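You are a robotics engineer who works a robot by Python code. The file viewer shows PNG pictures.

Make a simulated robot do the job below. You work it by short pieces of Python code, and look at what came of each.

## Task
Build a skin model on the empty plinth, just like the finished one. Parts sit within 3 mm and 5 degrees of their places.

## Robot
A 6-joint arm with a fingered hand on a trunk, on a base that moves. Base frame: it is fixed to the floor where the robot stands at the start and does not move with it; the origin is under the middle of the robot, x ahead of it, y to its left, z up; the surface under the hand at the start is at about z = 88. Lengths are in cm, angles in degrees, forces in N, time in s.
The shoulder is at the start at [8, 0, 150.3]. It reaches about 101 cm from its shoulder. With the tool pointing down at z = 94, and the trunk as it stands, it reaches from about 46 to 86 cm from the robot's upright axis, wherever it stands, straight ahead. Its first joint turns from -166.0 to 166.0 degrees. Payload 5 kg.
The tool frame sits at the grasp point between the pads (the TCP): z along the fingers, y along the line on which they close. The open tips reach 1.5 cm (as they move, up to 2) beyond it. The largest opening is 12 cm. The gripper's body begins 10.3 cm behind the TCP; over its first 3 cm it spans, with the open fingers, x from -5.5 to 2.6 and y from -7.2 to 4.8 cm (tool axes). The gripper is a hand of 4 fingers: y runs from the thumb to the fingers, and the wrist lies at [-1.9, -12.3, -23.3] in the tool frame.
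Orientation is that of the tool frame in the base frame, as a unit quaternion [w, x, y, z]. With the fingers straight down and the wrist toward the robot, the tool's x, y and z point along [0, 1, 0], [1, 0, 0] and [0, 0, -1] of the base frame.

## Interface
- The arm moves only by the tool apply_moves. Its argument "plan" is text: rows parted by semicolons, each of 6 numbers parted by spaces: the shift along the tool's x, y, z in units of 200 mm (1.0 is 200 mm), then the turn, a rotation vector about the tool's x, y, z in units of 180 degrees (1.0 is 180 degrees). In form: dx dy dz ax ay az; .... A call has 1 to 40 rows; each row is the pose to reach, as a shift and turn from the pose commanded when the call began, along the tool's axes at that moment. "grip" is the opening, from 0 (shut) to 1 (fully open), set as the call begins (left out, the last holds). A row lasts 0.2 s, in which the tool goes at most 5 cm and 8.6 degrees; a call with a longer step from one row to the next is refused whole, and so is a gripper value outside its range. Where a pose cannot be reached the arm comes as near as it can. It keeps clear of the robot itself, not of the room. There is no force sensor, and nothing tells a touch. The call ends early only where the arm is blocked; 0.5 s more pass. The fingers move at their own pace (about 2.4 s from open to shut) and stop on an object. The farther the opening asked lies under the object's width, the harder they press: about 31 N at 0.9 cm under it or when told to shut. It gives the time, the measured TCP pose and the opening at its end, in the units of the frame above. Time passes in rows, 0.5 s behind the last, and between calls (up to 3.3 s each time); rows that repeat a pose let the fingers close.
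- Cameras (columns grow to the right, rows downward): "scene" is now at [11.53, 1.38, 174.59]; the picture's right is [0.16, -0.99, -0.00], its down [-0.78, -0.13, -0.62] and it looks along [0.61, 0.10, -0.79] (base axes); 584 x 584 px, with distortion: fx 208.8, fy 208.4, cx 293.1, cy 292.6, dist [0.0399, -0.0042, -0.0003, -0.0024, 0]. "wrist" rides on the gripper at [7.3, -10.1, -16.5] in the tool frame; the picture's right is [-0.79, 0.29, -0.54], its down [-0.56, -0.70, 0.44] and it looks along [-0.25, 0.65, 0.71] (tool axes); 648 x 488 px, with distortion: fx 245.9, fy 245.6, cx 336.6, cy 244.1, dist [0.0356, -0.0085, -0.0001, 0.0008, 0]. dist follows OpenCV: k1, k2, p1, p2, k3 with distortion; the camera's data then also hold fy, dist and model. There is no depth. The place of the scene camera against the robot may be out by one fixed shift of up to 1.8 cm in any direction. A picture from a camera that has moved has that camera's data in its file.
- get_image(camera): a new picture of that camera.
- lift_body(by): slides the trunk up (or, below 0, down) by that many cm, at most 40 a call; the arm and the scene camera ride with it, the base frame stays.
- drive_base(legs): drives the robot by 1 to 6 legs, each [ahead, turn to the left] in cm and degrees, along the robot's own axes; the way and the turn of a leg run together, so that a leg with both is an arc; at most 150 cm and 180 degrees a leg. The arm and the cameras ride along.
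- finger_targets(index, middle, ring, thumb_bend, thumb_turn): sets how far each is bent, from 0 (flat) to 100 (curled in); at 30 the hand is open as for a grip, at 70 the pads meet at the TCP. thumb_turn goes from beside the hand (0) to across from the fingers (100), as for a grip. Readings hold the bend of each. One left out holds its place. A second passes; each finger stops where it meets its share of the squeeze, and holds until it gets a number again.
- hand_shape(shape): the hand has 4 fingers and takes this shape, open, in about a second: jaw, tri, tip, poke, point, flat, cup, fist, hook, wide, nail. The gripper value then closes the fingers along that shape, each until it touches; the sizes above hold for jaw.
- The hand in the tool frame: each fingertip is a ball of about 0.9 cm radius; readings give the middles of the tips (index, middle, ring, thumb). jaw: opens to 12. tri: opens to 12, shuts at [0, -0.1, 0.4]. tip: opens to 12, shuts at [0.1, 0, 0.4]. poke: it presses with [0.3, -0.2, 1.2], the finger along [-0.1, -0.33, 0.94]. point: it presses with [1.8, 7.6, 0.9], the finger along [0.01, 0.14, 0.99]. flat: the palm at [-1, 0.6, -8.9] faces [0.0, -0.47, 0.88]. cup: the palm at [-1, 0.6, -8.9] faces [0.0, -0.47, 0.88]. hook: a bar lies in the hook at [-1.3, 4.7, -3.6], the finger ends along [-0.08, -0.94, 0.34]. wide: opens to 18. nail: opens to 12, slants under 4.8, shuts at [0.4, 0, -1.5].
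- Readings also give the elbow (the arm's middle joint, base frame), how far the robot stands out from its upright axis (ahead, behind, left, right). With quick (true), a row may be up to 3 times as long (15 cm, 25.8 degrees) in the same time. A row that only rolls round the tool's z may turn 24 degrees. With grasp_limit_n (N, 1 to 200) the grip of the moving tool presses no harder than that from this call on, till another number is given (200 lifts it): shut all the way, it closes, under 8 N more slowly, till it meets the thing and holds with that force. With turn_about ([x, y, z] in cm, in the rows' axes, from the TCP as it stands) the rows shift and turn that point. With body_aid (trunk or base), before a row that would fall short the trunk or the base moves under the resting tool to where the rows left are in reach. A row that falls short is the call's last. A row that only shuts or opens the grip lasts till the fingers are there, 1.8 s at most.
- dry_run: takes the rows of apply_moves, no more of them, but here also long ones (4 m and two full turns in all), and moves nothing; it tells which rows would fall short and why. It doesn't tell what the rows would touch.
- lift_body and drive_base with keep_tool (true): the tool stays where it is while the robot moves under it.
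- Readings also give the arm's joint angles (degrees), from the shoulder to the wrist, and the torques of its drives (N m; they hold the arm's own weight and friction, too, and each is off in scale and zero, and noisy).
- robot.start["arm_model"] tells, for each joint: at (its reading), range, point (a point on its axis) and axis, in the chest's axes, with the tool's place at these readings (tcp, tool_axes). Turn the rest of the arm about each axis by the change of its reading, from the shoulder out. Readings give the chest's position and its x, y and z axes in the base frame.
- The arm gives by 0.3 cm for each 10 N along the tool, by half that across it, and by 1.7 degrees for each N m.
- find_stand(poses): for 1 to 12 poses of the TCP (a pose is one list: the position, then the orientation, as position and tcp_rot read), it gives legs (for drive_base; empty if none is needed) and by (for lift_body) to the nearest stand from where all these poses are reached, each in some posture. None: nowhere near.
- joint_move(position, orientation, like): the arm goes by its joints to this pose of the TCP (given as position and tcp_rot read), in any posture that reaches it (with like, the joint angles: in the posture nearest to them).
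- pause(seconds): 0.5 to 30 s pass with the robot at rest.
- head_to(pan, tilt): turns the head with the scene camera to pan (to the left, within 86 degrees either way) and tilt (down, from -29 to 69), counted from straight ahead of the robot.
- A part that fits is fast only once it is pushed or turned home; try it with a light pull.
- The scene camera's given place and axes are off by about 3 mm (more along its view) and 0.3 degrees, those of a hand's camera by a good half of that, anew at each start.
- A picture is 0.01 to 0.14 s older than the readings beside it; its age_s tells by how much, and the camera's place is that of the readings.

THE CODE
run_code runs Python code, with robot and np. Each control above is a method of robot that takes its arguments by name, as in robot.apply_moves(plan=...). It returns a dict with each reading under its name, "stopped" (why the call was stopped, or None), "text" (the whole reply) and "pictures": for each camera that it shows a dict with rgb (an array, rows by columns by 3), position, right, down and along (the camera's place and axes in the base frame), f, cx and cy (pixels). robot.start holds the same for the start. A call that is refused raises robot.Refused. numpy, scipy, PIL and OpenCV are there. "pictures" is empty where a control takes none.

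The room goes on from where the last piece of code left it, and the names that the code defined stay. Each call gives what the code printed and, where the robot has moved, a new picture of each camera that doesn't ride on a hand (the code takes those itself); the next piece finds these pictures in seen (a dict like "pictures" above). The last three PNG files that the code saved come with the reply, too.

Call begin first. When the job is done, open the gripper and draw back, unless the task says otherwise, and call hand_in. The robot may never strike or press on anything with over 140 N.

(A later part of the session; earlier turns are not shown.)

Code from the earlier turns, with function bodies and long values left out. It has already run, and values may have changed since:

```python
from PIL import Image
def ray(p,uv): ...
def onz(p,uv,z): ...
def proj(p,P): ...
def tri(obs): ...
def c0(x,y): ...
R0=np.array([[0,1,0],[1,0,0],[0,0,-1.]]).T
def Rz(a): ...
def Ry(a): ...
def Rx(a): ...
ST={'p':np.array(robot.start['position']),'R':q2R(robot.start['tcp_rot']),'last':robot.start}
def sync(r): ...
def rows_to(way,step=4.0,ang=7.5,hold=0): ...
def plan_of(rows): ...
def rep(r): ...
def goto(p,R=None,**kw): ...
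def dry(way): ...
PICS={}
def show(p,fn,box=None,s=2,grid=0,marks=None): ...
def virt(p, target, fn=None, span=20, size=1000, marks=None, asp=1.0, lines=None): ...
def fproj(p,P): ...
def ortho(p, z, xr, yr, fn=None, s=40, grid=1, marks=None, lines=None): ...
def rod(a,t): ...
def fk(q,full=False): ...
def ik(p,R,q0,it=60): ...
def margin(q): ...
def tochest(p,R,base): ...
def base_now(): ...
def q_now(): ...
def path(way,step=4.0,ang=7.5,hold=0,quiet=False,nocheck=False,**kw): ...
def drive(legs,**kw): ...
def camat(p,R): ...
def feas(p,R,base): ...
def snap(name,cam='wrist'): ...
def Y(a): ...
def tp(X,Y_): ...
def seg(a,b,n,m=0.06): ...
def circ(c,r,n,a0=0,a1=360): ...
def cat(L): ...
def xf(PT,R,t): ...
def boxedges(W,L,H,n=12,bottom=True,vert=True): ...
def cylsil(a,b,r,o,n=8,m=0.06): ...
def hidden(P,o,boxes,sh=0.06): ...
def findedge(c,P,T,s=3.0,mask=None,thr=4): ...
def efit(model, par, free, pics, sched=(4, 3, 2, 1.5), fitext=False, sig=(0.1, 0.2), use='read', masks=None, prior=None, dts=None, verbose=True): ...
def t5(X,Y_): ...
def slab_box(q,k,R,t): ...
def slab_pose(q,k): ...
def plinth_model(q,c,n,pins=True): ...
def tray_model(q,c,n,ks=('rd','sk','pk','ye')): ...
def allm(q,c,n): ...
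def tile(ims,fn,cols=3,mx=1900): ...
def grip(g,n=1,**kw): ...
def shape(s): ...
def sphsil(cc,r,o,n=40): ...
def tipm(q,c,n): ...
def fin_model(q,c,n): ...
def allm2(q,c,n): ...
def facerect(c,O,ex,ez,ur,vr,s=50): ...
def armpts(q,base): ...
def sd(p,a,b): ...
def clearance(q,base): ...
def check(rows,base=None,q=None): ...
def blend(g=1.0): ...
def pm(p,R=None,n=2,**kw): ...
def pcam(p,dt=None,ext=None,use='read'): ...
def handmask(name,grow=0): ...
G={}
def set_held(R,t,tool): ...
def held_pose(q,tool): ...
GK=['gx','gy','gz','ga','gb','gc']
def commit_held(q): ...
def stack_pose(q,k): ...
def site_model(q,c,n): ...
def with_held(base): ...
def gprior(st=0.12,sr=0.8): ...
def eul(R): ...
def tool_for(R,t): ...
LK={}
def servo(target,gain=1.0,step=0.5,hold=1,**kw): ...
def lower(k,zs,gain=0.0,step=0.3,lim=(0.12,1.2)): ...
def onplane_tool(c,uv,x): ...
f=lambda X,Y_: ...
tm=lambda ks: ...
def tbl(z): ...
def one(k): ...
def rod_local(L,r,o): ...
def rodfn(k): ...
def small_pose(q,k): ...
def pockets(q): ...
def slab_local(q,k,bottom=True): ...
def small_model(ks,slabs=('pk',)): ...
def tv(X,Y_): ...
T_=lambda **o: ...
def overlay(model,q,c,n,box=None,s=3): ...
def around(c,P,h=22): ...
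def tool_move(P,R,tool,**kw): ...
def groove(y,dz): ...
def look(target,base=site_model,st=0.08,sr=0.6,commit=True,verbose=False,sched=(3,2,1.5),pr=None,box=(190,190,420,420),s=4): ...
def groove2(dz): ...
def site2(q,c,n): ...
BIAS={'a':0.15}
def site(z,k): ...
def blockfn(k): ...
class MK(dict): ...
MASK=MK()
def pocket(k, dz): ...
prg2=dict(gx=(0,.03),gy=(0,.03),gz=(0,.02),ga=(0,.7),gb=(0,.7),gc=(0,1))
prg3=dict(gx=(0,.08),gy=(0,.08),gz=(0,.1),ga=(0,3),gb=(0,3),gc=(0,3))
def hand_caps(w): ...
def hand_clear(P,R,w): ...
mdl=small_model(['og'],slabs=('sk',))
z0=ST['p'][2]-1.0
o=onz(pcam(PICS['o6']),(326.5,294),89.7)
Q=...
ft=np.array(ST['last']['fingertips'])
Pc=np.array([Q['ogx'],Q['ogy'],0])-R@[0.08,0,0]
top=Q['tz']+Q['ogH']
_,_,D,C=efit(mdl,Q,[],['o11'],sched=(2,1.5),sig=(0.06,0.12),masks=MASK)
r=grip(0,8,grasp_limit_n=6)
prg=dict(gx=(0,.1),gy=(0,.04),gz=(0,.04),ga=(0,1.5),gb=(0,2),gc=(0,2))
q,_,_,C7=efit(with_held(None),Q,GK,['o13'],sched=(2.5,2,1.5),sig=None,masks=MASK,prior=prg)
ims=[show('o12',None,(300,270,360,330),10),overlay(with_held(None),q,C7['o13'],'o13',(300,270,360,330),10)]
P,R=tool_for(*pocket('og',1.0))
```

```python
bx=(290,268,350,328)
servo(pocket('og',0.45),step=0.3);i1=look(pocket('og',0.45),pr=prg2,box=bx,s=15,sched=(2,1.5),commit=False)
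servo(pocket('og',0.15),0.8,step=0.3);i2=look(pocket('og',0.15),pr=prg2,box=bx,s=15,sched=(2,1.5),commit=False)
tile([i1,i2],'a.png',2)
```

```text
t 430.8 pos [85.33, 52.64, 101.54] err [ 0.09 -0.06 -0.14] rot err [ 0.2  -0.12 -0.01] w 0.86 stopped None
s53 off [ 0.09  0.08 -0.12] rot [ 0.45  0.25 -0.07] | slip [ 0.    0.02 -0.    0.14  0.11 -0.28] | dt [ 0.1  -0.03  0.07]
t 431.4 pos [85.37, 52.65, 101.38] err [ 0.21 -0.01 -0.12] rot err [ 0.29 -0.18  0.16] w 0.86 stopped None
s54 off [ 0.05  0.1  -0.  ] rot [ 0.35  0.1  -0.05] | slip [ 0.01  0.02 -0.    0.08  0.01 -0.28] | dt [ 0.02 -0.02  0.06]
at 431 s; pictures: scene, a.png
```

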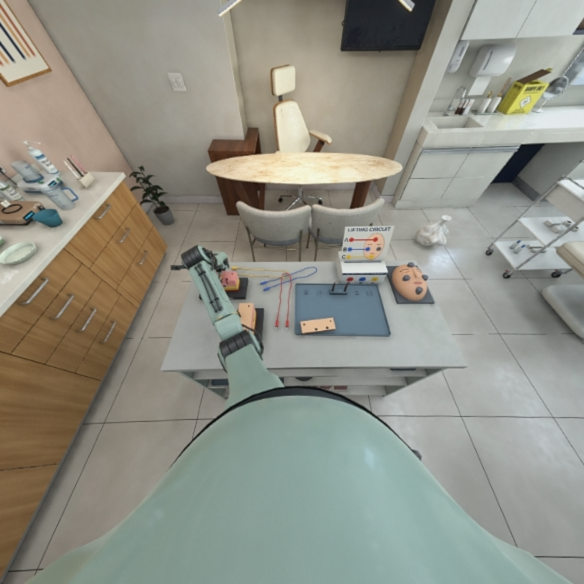

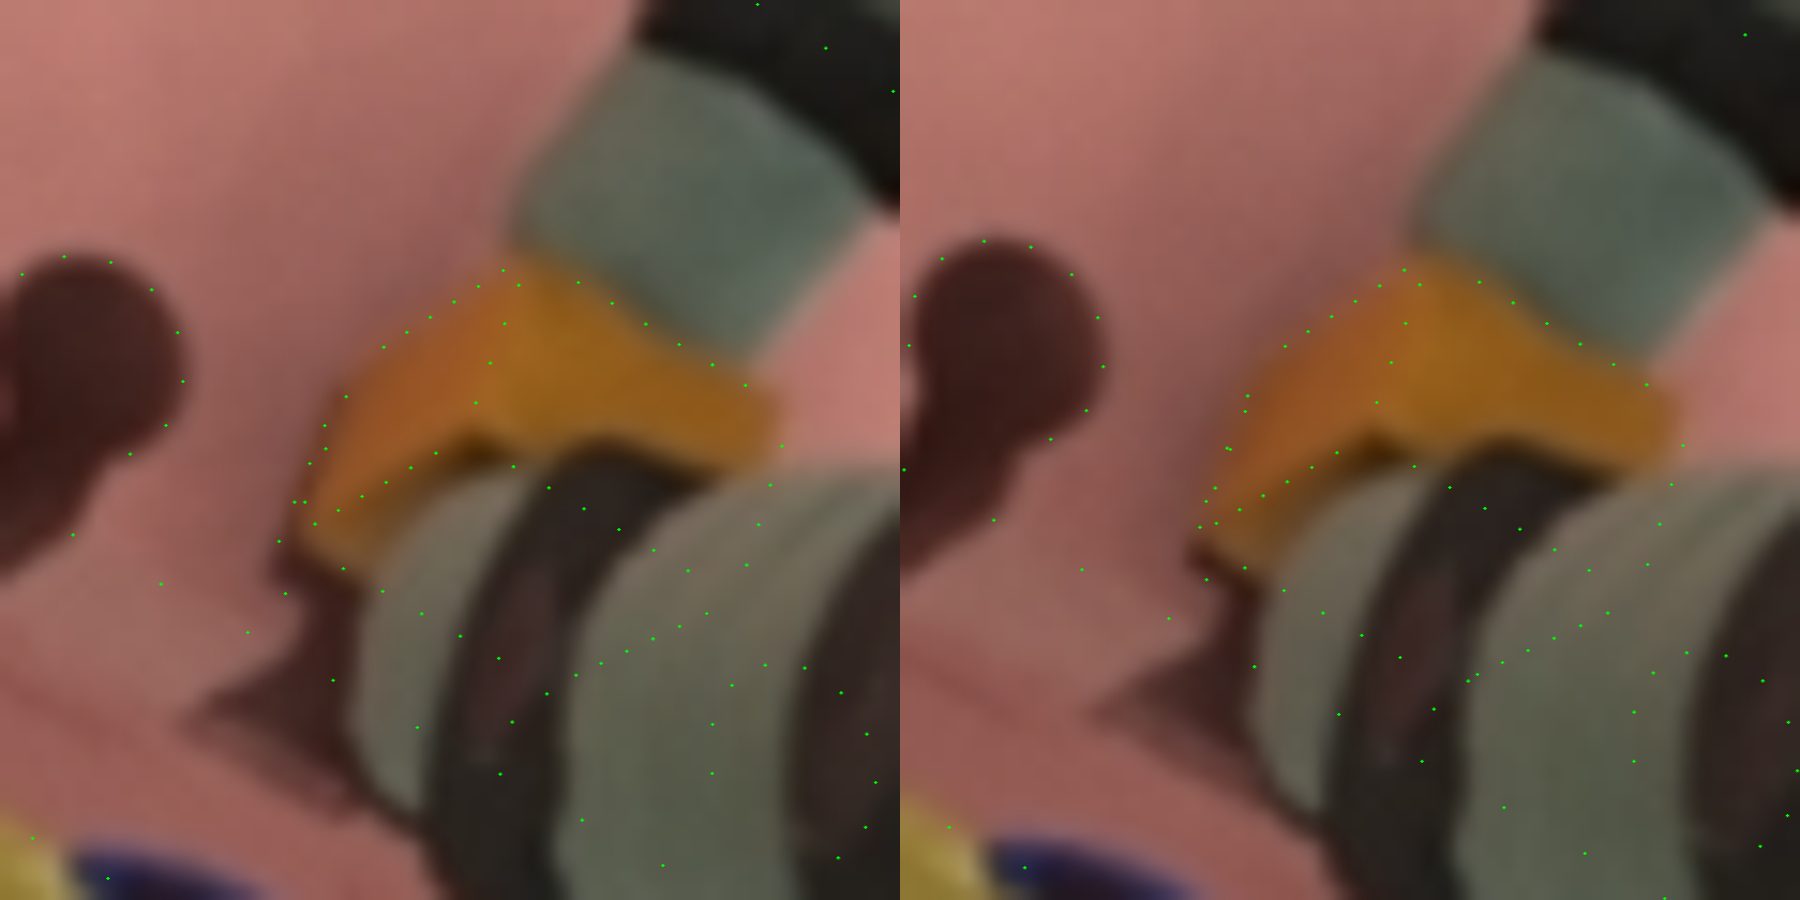

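```python
for i in range(4):
    off=LK['obj'][1]-pocket('og',0.15)[1]
    if np.abs(off[:2]).max()<0.04: break
    goto(ST['p']-0.7*np.r_[off[:2],0],None,hold=2,quiet=True)
    i2=look(pocket('og',0.15),pr=prg2,box=bx,s=15,sched=(2,1.5),commit=False)
Image.fromarray(i2).save('a.png')
```

```text
s55 off [-0.03 -0.    0.  ] rot [-0.11  0.12 -0.05] | slip [ 0.    0.02 -0.    0.08  0.03 -0.24] | dt [-0.01 -0.02  0.04]
at 432 s; pictures: scene, a.png
```

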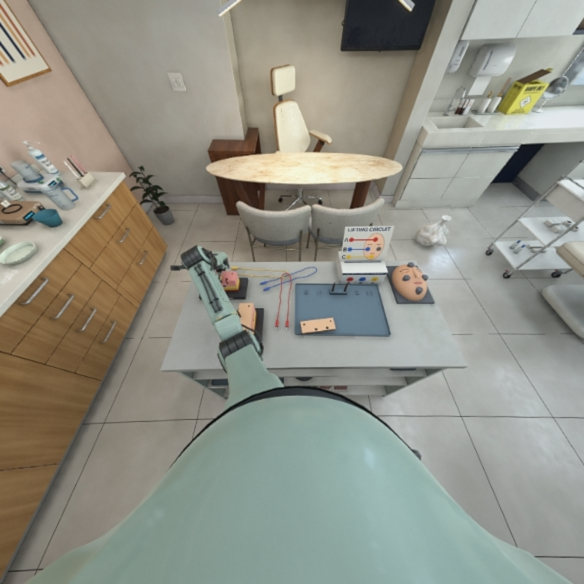

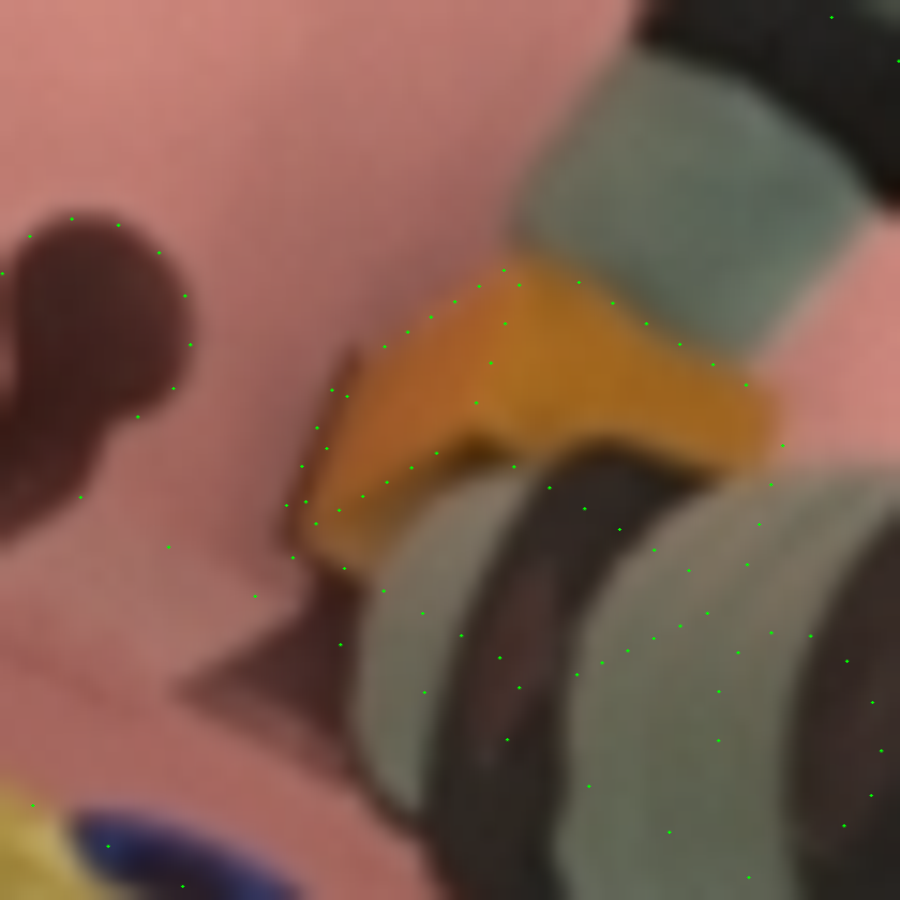

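```python
ims=[]
for d in([0.03,0.02,-0.4],[0,0,-0.3]):
    r=goto(ST['p']+d,None,step=0.2,hold=1);print(r['joint torques'],r['fingertips'][0],r['fingertips'][3])
    ims.append(look(pocket('og',0),pr=prg3,box=bx,s=15,sched=(2,1.5),commit=False))
tile(ims,'a.png',2)
```

```text
t 433.2 pos [85.21, 52.59, 101.1] err [ 0.06 -0.02  0.  ] rot err [-0.12 -0.08 -0.  ] w 0.94 stopped None
[-1.08, 36.88, 0.69, 10.61, -0.17, 0.96, -0.12] [0.16, 1.16, 0.53] [0.02, -1.46, 0.31]
s56 off [-0.01  0.   -0.18] rot [-0.27 -0.3   2.08] | slip [ 0.01 -0.    0.   -0.07 -0.36  1.96] | dt [ 0.1  -0.05  0.04]
t 434.0 pos [85.2, 52.56, 100.74] err [ 0.05 -0.05 -0.06] rot err [-0.12 -0.08 -0.  ] w 0.94 stopped None
[-0.3, 37.2, 0.52, 11.06, -0.2, 0.76, -0.18] [0.16, 1.16, 0.53] [-0.04, -1.42, 0.28]
s57 off [-0.01  0.   -0.5 ] rot [-0.    0.31  0.93] | slip [ 0.02 -0.    0.02  0.2   0.21  0.77] | dt [ 0.09 -0.06  0.08]
at 434 s; pictures: scene, a.png
```

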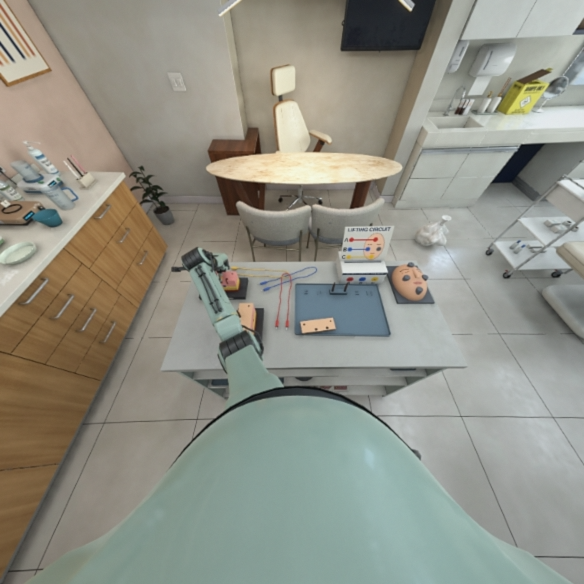

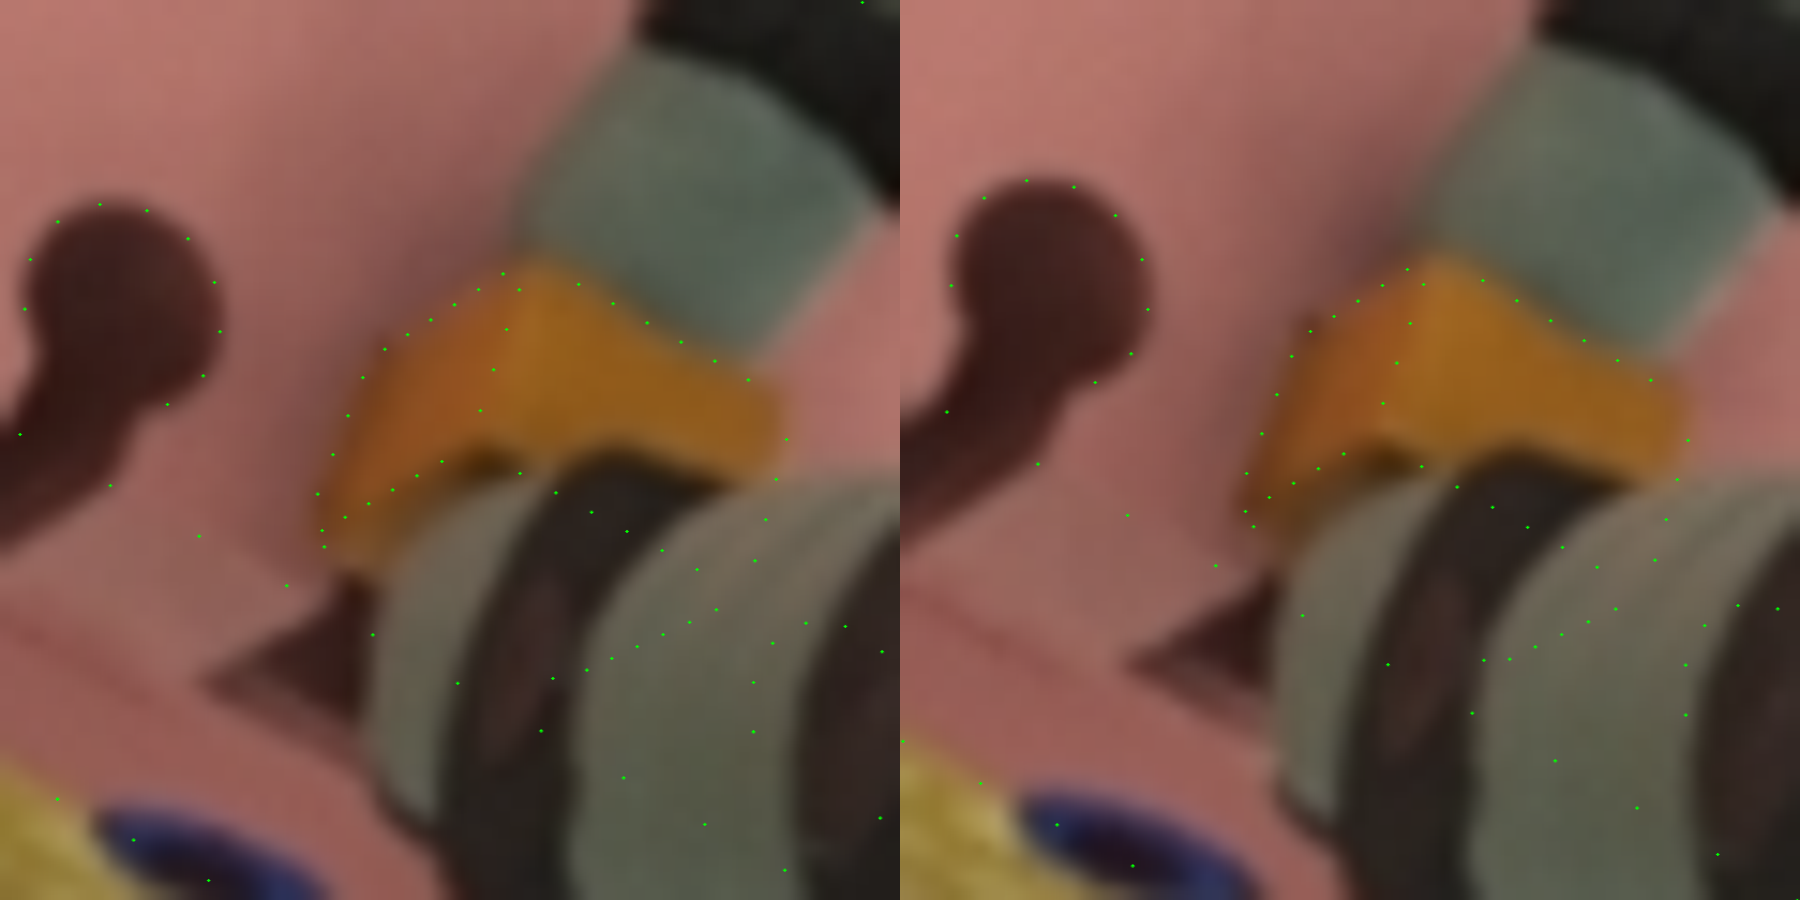

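```python
r=grip(2.4/12,4);snap('o14')
goto(ST['p']+[0,0,5],None,step=1);blend();goto([82,48,105],Y(-4));snap('c8')
tile([show('o14',None,bx,12),show('c8',None,(150,130,350,330),4.5)],'a.png',2)
```

```text
t 437.6 pos [85.22, 52.47, 105.73] err [ 0.07 -0.14 -0.07] rot err [-0.12 -0.08 -0.  ] w 2.33 stopped None
t 438.4 pos [81.89, 48.06, 105.15] err [-0.11  0.06  0.15] rot err [ 0.47 -0.34 -0.13] w 2.33 stopped None
at 438 s; pictures: scene, a.png
```

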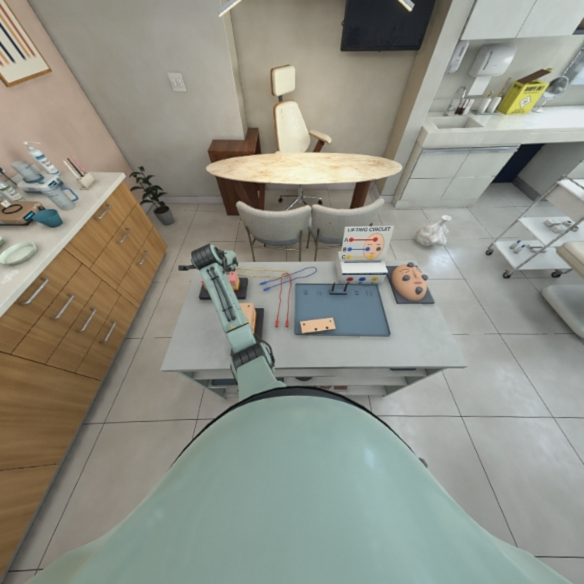

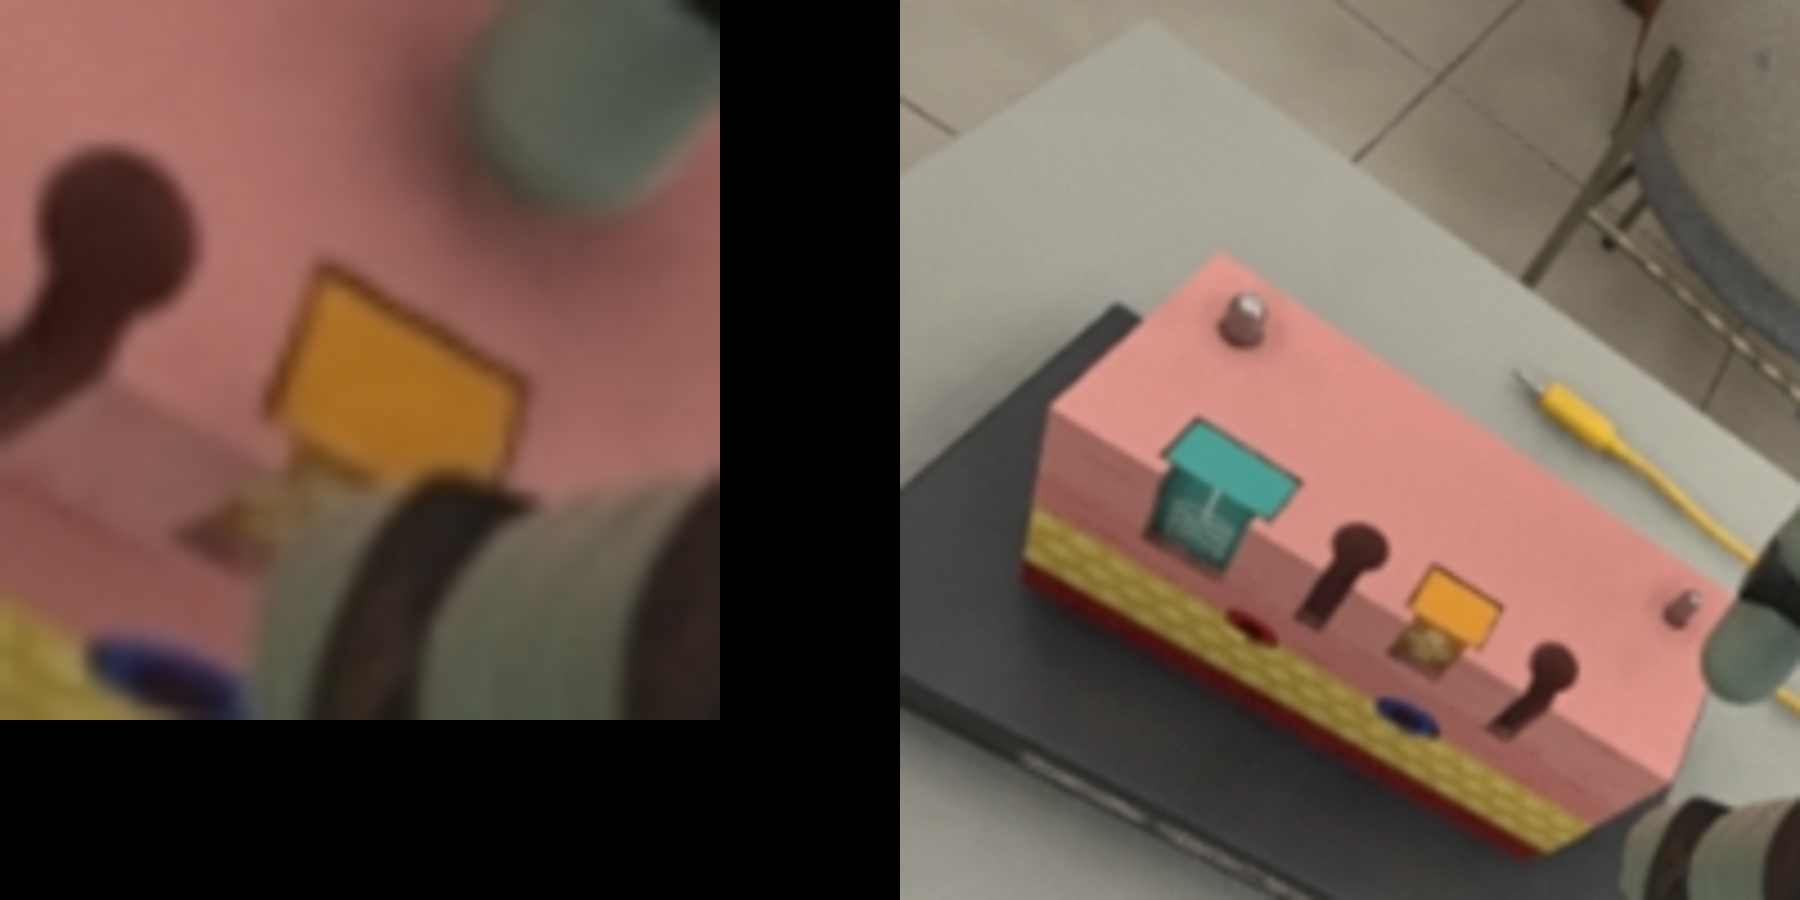

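```python
path([([84,46,112],Y(-4)),([80,25,111],None),([68,8,102],None)]);blend()
shape('tri');r=grip(10/12,3,grasp_limit_n=20);ft=np.array(r['fingertips']);print(ft)
R=Y(0)@Rx(-5);ax=Rz(Q['ska'])@[1,0,0];cs=np.array([Q['skx'],Q['sky'],0])
Pg=cs-ax*(2.81+1.35)+[0,0,90.5]-R@ft[3]
pm(Pg+[0,0,3],R,step=2);snap('e1')
Q,_,D,C=efit(tm(('sk',)),Q,['skx','sky','ska'],['e1'],sched=(4,3,2,1.5),sig=(0.05,0.12),masks=MASK)
Image.fromarray(overlay(tm(('sk',)),Q,C['e1'],'e1',(170,220,430,460),4.5)).save('a.png')
```

```text
t 441.6 pos [68.04, 8.03, 101.78] err [ 0.04  0.03 -0.22] rot err [ 0.56 -0.26 -0.13] w 2.33 stopped None
[[ 1.09  5.87  0.54]
 [-1.08  6.03  0.56]
 [-3.32 -0.8  -6.48]
 [ 0.01 -5.95  0.35]]
t 446.6 pos [64.92, 10.15, 94.45] err [0.11 0.01 0.08] rot err [-0.24 -0.11 -0.17] w 10.13 stopped None
skx=63.08(0.05) sky=10.42(0.05) ska=3.11(0.17)
e1 86 mad 0.04 [ 0.    0.   -0.03 -0.02 -0.01 -0.  ]
at 447 s; pictures: scene, a.png
```

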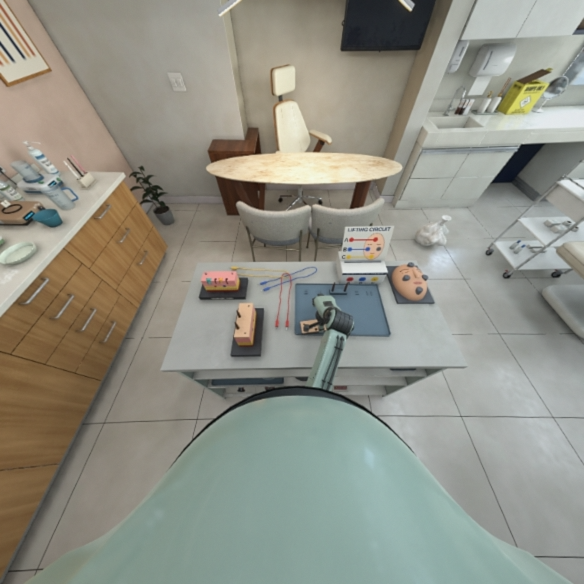

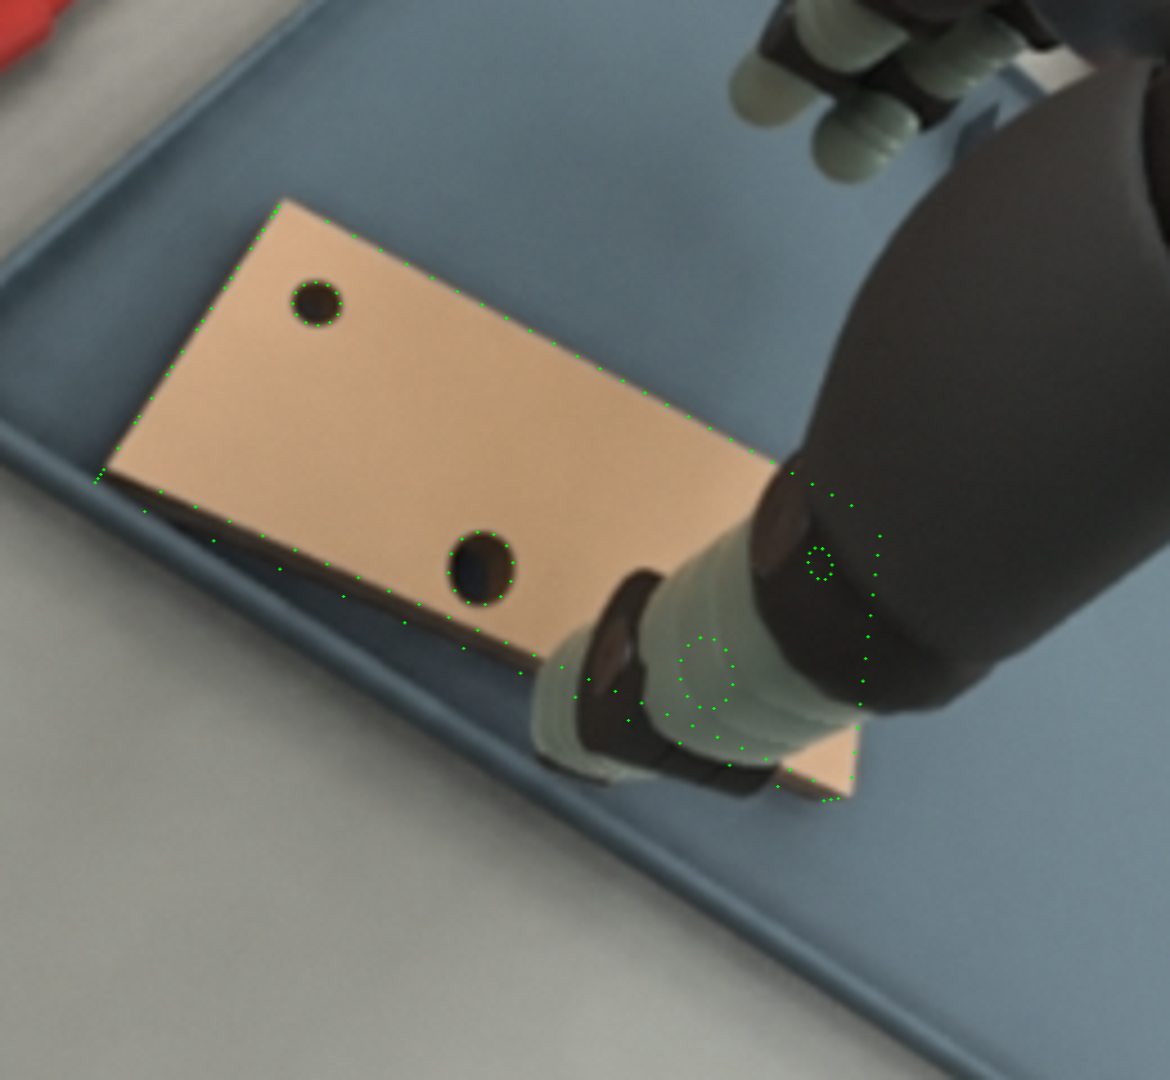

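```python
tool_move(Pg+[0,0,-0.03],R,C['e1']['tool'],step=0.7,hold=1);p0=ST['p'].copy()
path([(p0+ax*0.6+[0,0,-0.03],None,0.25),(p0+ax*1.5+[0,0,-0.5],None,0.25),(p0+ax*3.5+[0,0,-0.6],None,0.3)]);snap('e2')
path([(ST['p']-ax*0.4,None,0.4),(ST['p']-ax*0.4+[0,0,4],None,1)]);snap('e3')
q=dict(Q);q['skx']+=3.15*ax[0];q['sky']+=3.15*ax[1]
Q,_,D,C=efit(tm(('sk',)),q,['skx','sky','ska'],['e3'],sched=(6,4,3,2,1.5),sig=(0.05,0.12),masks=MASK)
tile([show('e2',None,(170,220,430,460),3.5),overlay(tm(('sk',)),Q,C['e3'],'e3',(170,220,430,460),3.5)],'a.png',2)
```

```text
t 448.0 pos [64.78, 10.1, 91.29] err [ 0.03 -0.03  0.01] rot err [-0.05 -0.2  -0.36] w 10.13 stopped None
t 451.4 pos [68.24, 10.32, 90.72] err [-0.01  0.    0.04] rot err [-0.15  0.04  0.21] w 10.02 stopped None
t 452.9 pos [67.67, 10.38, 94.74] err [-0.18  0.08  0.06] rot err [-0.15 -0.12  0.21] w 9.96 stopped None
skx=65.95(0.05) sky=10.61(0.05) ska=3.81(0.18)
e3 88 mad 0.09 [ 0.    0.    0.   -0.   -0.02 -0.  ]
at 453 s; pictures: scene, a.png
```

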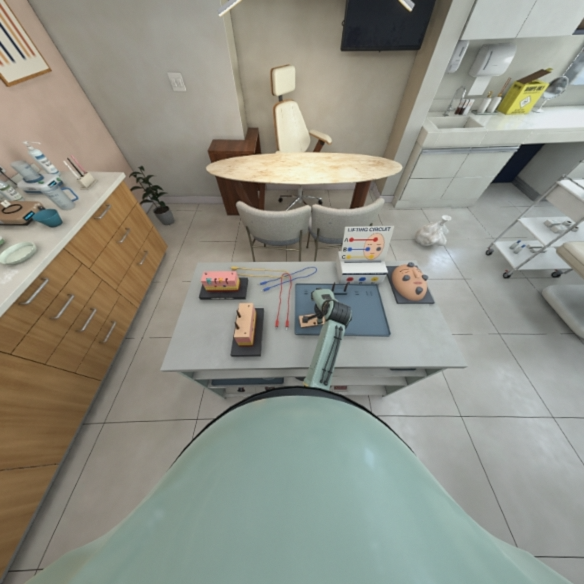

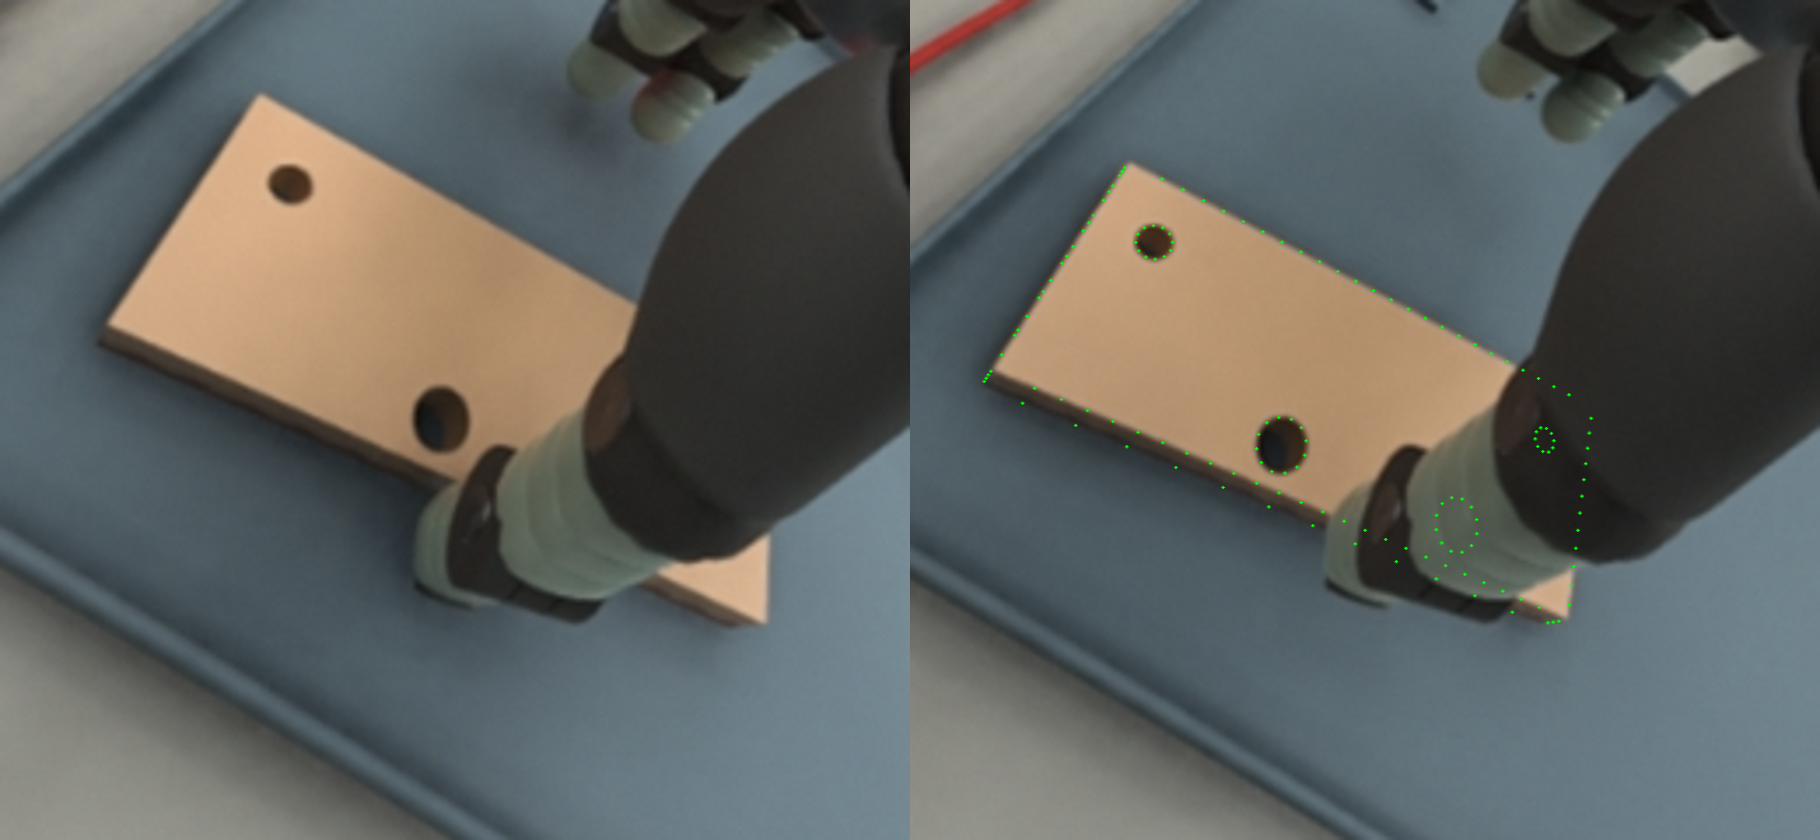

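```python
blend(.7);r=grip(6.8/12,3);print(r['fingertips'])
R=Y(Q['ska']);Pc=np.array([Q['skx'],Q['sky'],0])
pm(Pc+[0,0,92],R,step=1.5);snap('e4')
_,_,D,C=efit(tm(('sk',)),Q,[],['e4'],sched=(3,2,1.5),sig=(0.06,0.12),masks=MASK)
r=tool_move(Pc+[0,0,90.3],R,C['e4']['tool'],step=0.5,hold=1);print(r['joint torques'])
for i in range(2):
    r=goto(ST['p']+[0,0,-0.15],None,hold=1);print(r['joint torques'],r['fingertips'])
snap('e5');_,_,D,C=efit(tm(('sk',)),Q,[],['e5'],sched=(3,2,1.5),sig=(0.06,0.12),masks=MASK);print(C['e5']['tool'][0],Pc)
Image.fromarray(overlay(tm(('sk',)),Q,C['e5'],'e5',(200,200,420,420),4)).save('a.png')
```

```text
[[1.08, 4.29, 0.41], [-1.07, 4.33, 0.5], [-3.32, -0.8, -6.48], [-0.01, -4.43, 0.4]]
t 456.8 pos [65.85, 10.6, 91.97] err [-0.1  -0.01 -0.03] rot err [-0.09  0.24  0.16] w 6.83 stopped None

e4 85 mad 0.11 [-0.1   0.05  0.02  0.01 -0.03  0.01]
t 458.1 pos [66.13, 10.5, 90.38] err [ 0.03 -0.06  0.13] rot err [-0.13 -0.24 -0.05] w 6.83 stopped None
[-0.3, 18.78, 1.17, 11.88, 0.97, 1.01, -0.2]
t 458.5 pos [66.03, 10.58, 90.22] err [-0.07  0.02  0.12] rot err [-0.13 -0.24 -0.05] w 6.83 stopped None
[0.07, 18.51, 0.7, 11.59, 1.03, 1.07, -0.11] [[1.08, 4.29, 0.41], [-1.07, 4.33, 0.5], [-3.32, -0.8, -6.48], [-0.01, -4.43, 0.4]]
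t 459.0 pos [66.03, 10.59, 90.06] err [-0.07  0.03  0.11] rot err [-0.13 -0.24 -0.05] w 6.83 stopped None
[-0.5, 18.88, 0.85, 11.65, 0.91, 1.03, -0.21] [[1.08, 4.29, 0.41], [-1.07, 4.33, 0.5], [-3.32, -0.8, -6.48], [-0.01, -4.43, 0.4]]

e5 85 mad 0.10 [-0.09  0.03 -0.02 -0.01 -0.01 -0.  ]
[65.97 10.6  90.03] [65.95 10.61  0.  ]
at 459 s; pictures: scene, a.png
```

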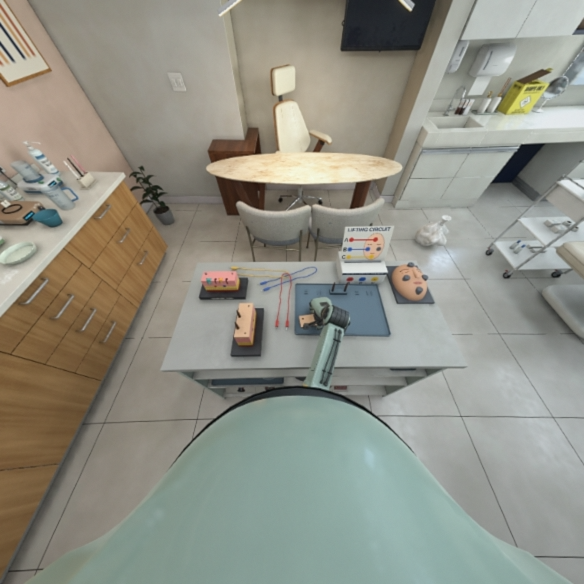

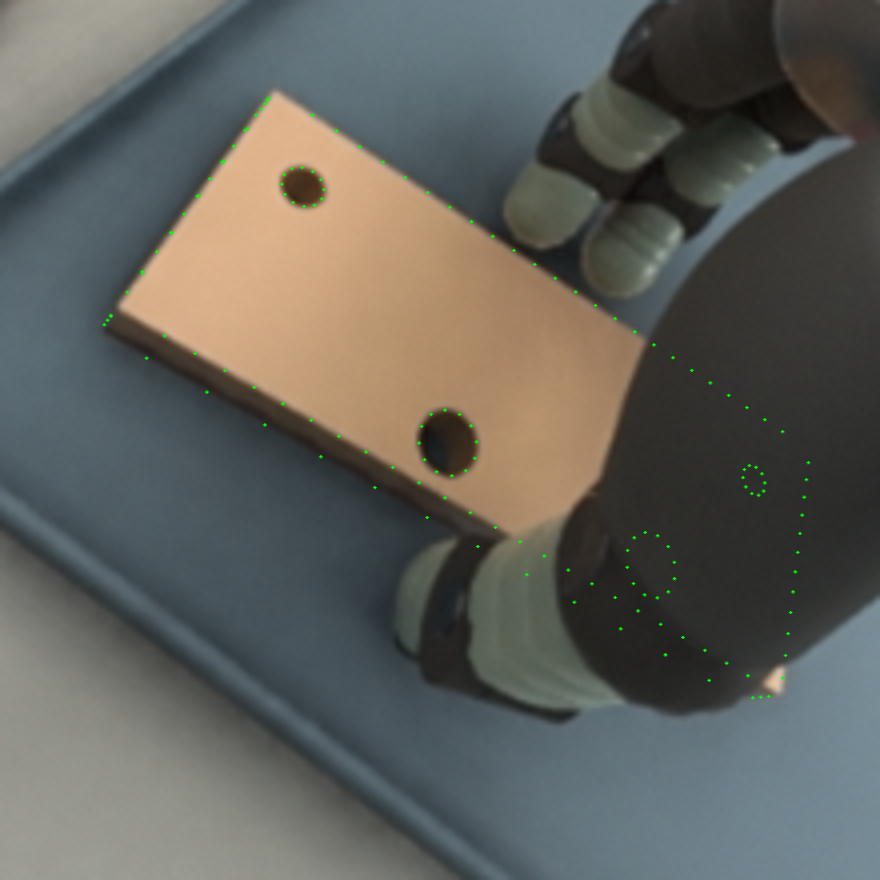

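```python
r=goto(ST['p']+[0,0,-0.13],None,hold=1);print(r['joint torques'],r['fingertips']);snap('e6')
_,_,D,C=efit(tm(('sk',)),Q,[],['e6'],sched=(3,2,1.5),sig=(0.06,0.12),masks=MASK);print(C['e6']['tool'][0])
G['k']='sk';set_held(*slab_pose(Q,'sk'),C['e6']['tool']);print(G['t'],eul(R0@G['R']))
r=grip(0,6,grasp_limit_n=14);rep(r);print(r['fingertips']);snap('e7')
goto(ST['p']+[0,0,2.5],None,step=0.6);snap('e8');print(ST['last']['fingertips'])
q,_,_,C=efit(with_held(None),Q,GK,['e8'],sched=(4,3,2,1.5),sig=None,masks=MASK,prior=gprior())
commit_held(q);print(G['t'],eul(R0@G['R']))
tile([show('e7',None,(200,200,420,420),4),overlay(with_held(None),Q,C['e8'],'e8',(200,200,420,420),4)],'a.png',2)
```

```text
t 459.5 pos [66.09, 10.61, 89.99] err [-0.01  0.05  0.17] rot err [-0.13 -0.24 -0.05] w 6.83 stopped None
[-0.44, 19.04, 0.88, 12.55, 0.75, 0.87, -0.02] [[1.08, 4.29, 0.41], [-1.07, 4.33, 0.5], [-3.32, -0.8, -6.48], [-0.01, -4.43, 0.4]]

e6 85 mad 0.10 [-0.16  0.   -0.04 -0.02 -0.02  0.  ]
[65.97 10.6  89.91]
[ 0.01 -0.02  0.06] [0.14 0.37 0.34]
t 461.9 pos [66.1, 10.59, 89.99] err [0.   0.03 0.17] rot err [-0.22 -0.16 -0.05] w 4.99 stopped None
[[1.05, 3.28, 0.45], [-1.2, 3.31, 0.55], [-3.34, -0.65, -7.73], [0.12, -3.74, 0.25]]
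t 463.2 pos [66.1, 10.55, 92.35] err [ 0.   -0.01  0.03] rot err [-0.29 -0.24 -0.05] w 4.98 stopped None
[[1.05, 3.28, 0.45], [-1.2, 3.31, 0.55], [-3.22, -0.64, -7.75], [0.12, -3.74, 0.25]]
gx=-0.10(0.02) gy=0.00(0.01) gz=-0.02(0.03) ga=0.56(0.31) gb=0.18(0.36) gc=-0.43(0.15)
e8 86 mad 0.07 None
[ 0.01 -0.11  0.08] [ 0.7   0.56 -0.09]
at 463 s; pictures: scene, a.png
```

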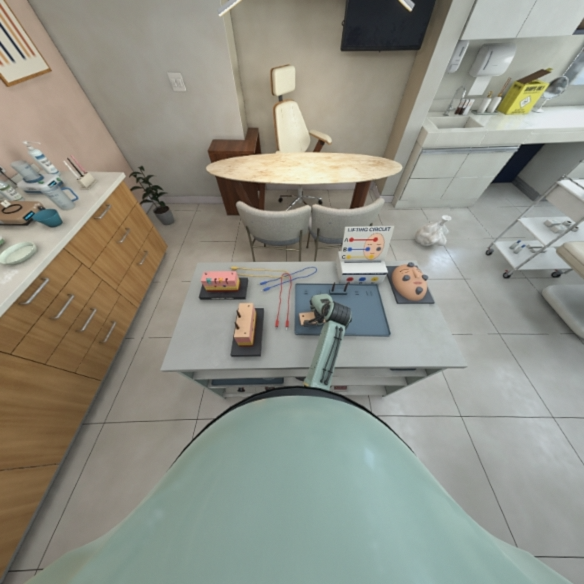

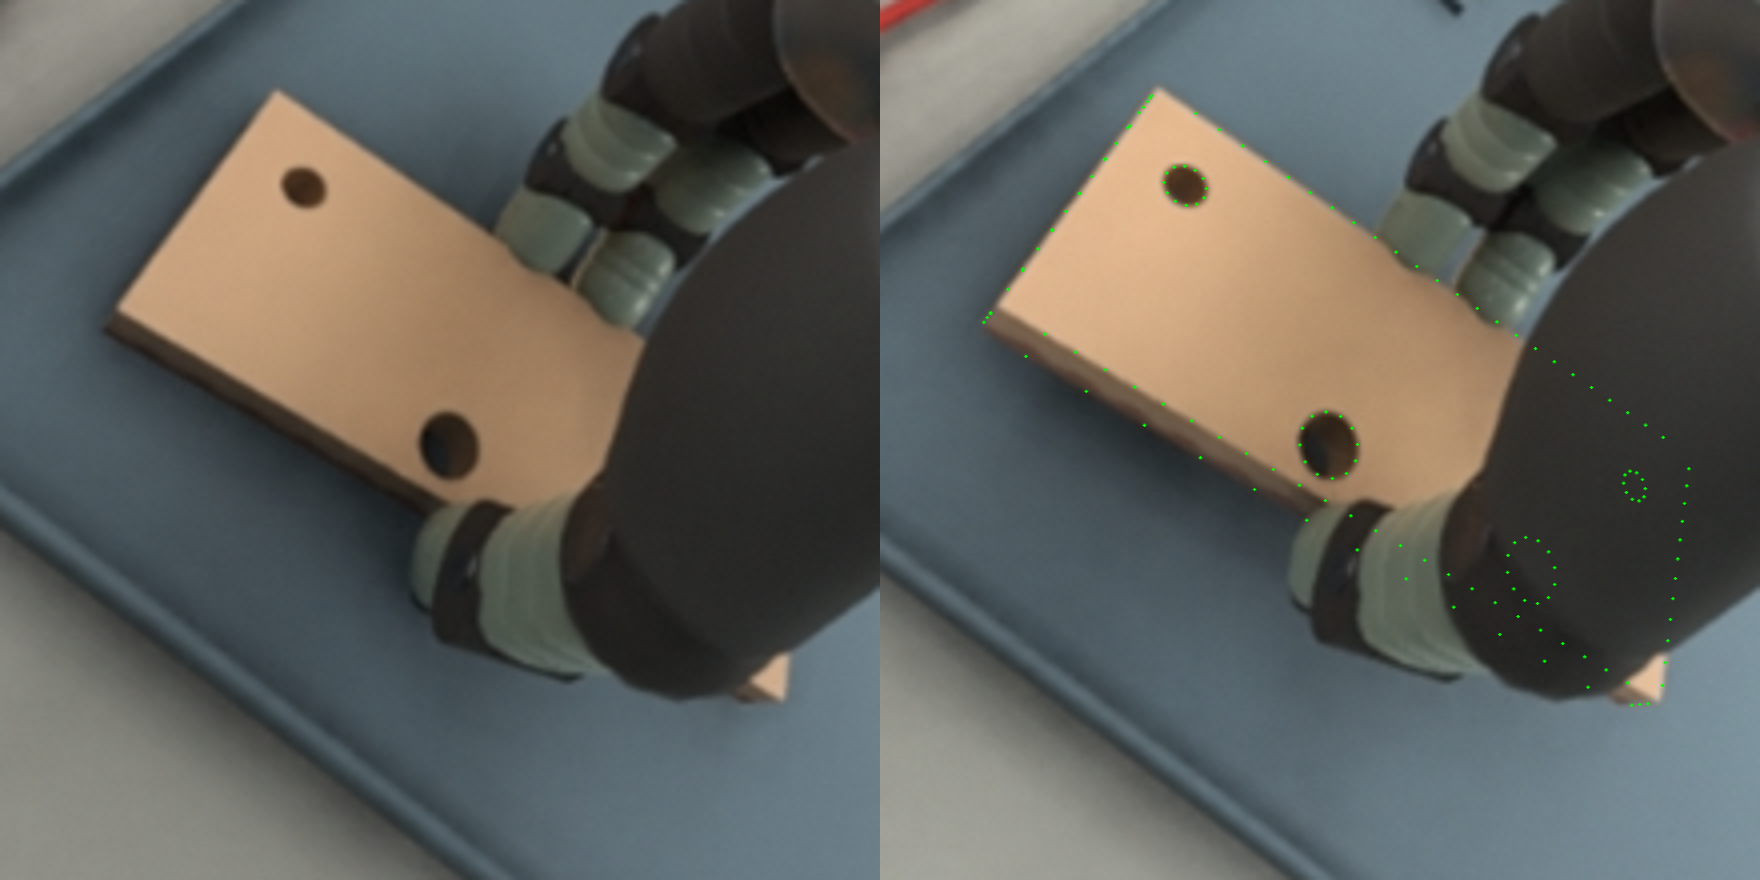

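```python
r=robot.pause(seconds=6);ST['last']=r;snap('e9');print(r['fingertips'])
q,_,_,C=efit(with_held(None),Q,GK,['e9'],sched=(2,1.5),sig=None,masks=MASK,prior=gprior())
if abs(q['gz'])<0.04 and abs(q['gb'])<0.6 and abs(q['ga'])<0.6:
    BIAS['a']=0.05
    P,R=tool_for(*site(101.6,'sk'))
    path([([68,10.5,100],None,1.2),([76,14,104],None,1.8),([86,30,107],R,2),(P+[0,0,3],R,2)]);blend();pm(P,R,step=1)
    ims=[look(site(101.6,'sk'),verbose=True)]
    servo(site(100.9,'sk'));ims.append(look(site(100.9,'sk')))
    servo(site(100.7,'sk'),0.7);ims.append(look(site(100.7,'sk'),box=(180,180,440,440),s=5))
    Image.fromarray(ims[-1]).save('a.png')
```

```text
[[1.05, 3.28, 0.45], [-1.2, 3.31, 0.55], [-3.36, -0.49, -7.82], [0.12, -3.74, 0.25]]
gx=-0.01(0.02) gy=-0.03(0.01) gz=0.00(0.03) ga=0.11(0.30) gb=0.01(0.36) gc=0.44(0.17)
e9 84 mad 0.07 None
t 476.8 pos [87.52, 53.84, 105.89] err [0.1  0.08 0.03] rot err [ 0.22 -0.28 -0.03] w 4.92 stopped None
t 478.9 pos [87.46, 53.86, 102.77] err [ 0.04  0.1  -0.09] rot err [ 0.06 -0.28 -0.36] w 4.92 stopped None
gx=-0.02(0.02) gy=0.02(0.01) gz=-0.02(0.03) ga=-0.74(0.34) gb=0.02(0.37) gc=0.31(0.16)
s58 256 mad 0.26 [ 0.06 -0.09  0.03  0.13 -0.03 -0.07]
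s58 off [ 0.07 -0.05 -0.08] rot [-0.5  -0.23 -0.2 ] | slip [-0.02  0.02 -0.02 -0.74  0.02  0.31] | dt [ 0.06 -0.09  0.03]
t 479.6 pos [87.35, 53.83, 102.19] err [-0.    0.01 -0.05] rot err [ 0.13  0.23 -0.07] w 4.92 stopped None
s59 off [-0.06  0.03  0.  ] rot [-0.4   0.31  0.36] | slip [ 0.01  0.   -0.   -0.31 -0.01 -0.05] | dt [ 0.04 -0.05 -0.01]
t 480.2 pos [87.19, 53.77, 102.05] err [-0.2  -0.02  0.01] rot err [ 0.26 -0.11 -0.3 ] w 4.92 stopped None
s60 off [-0.04 -0.01  0.06] rot [ 0.04 -0.26 -0.19] | slip [ 0.    0.   -0.   -0.08  0.01 -0.04] | dt [ 0.17 -0.04 -0.  ]
at 480 s; pictures: scene, a.png
```

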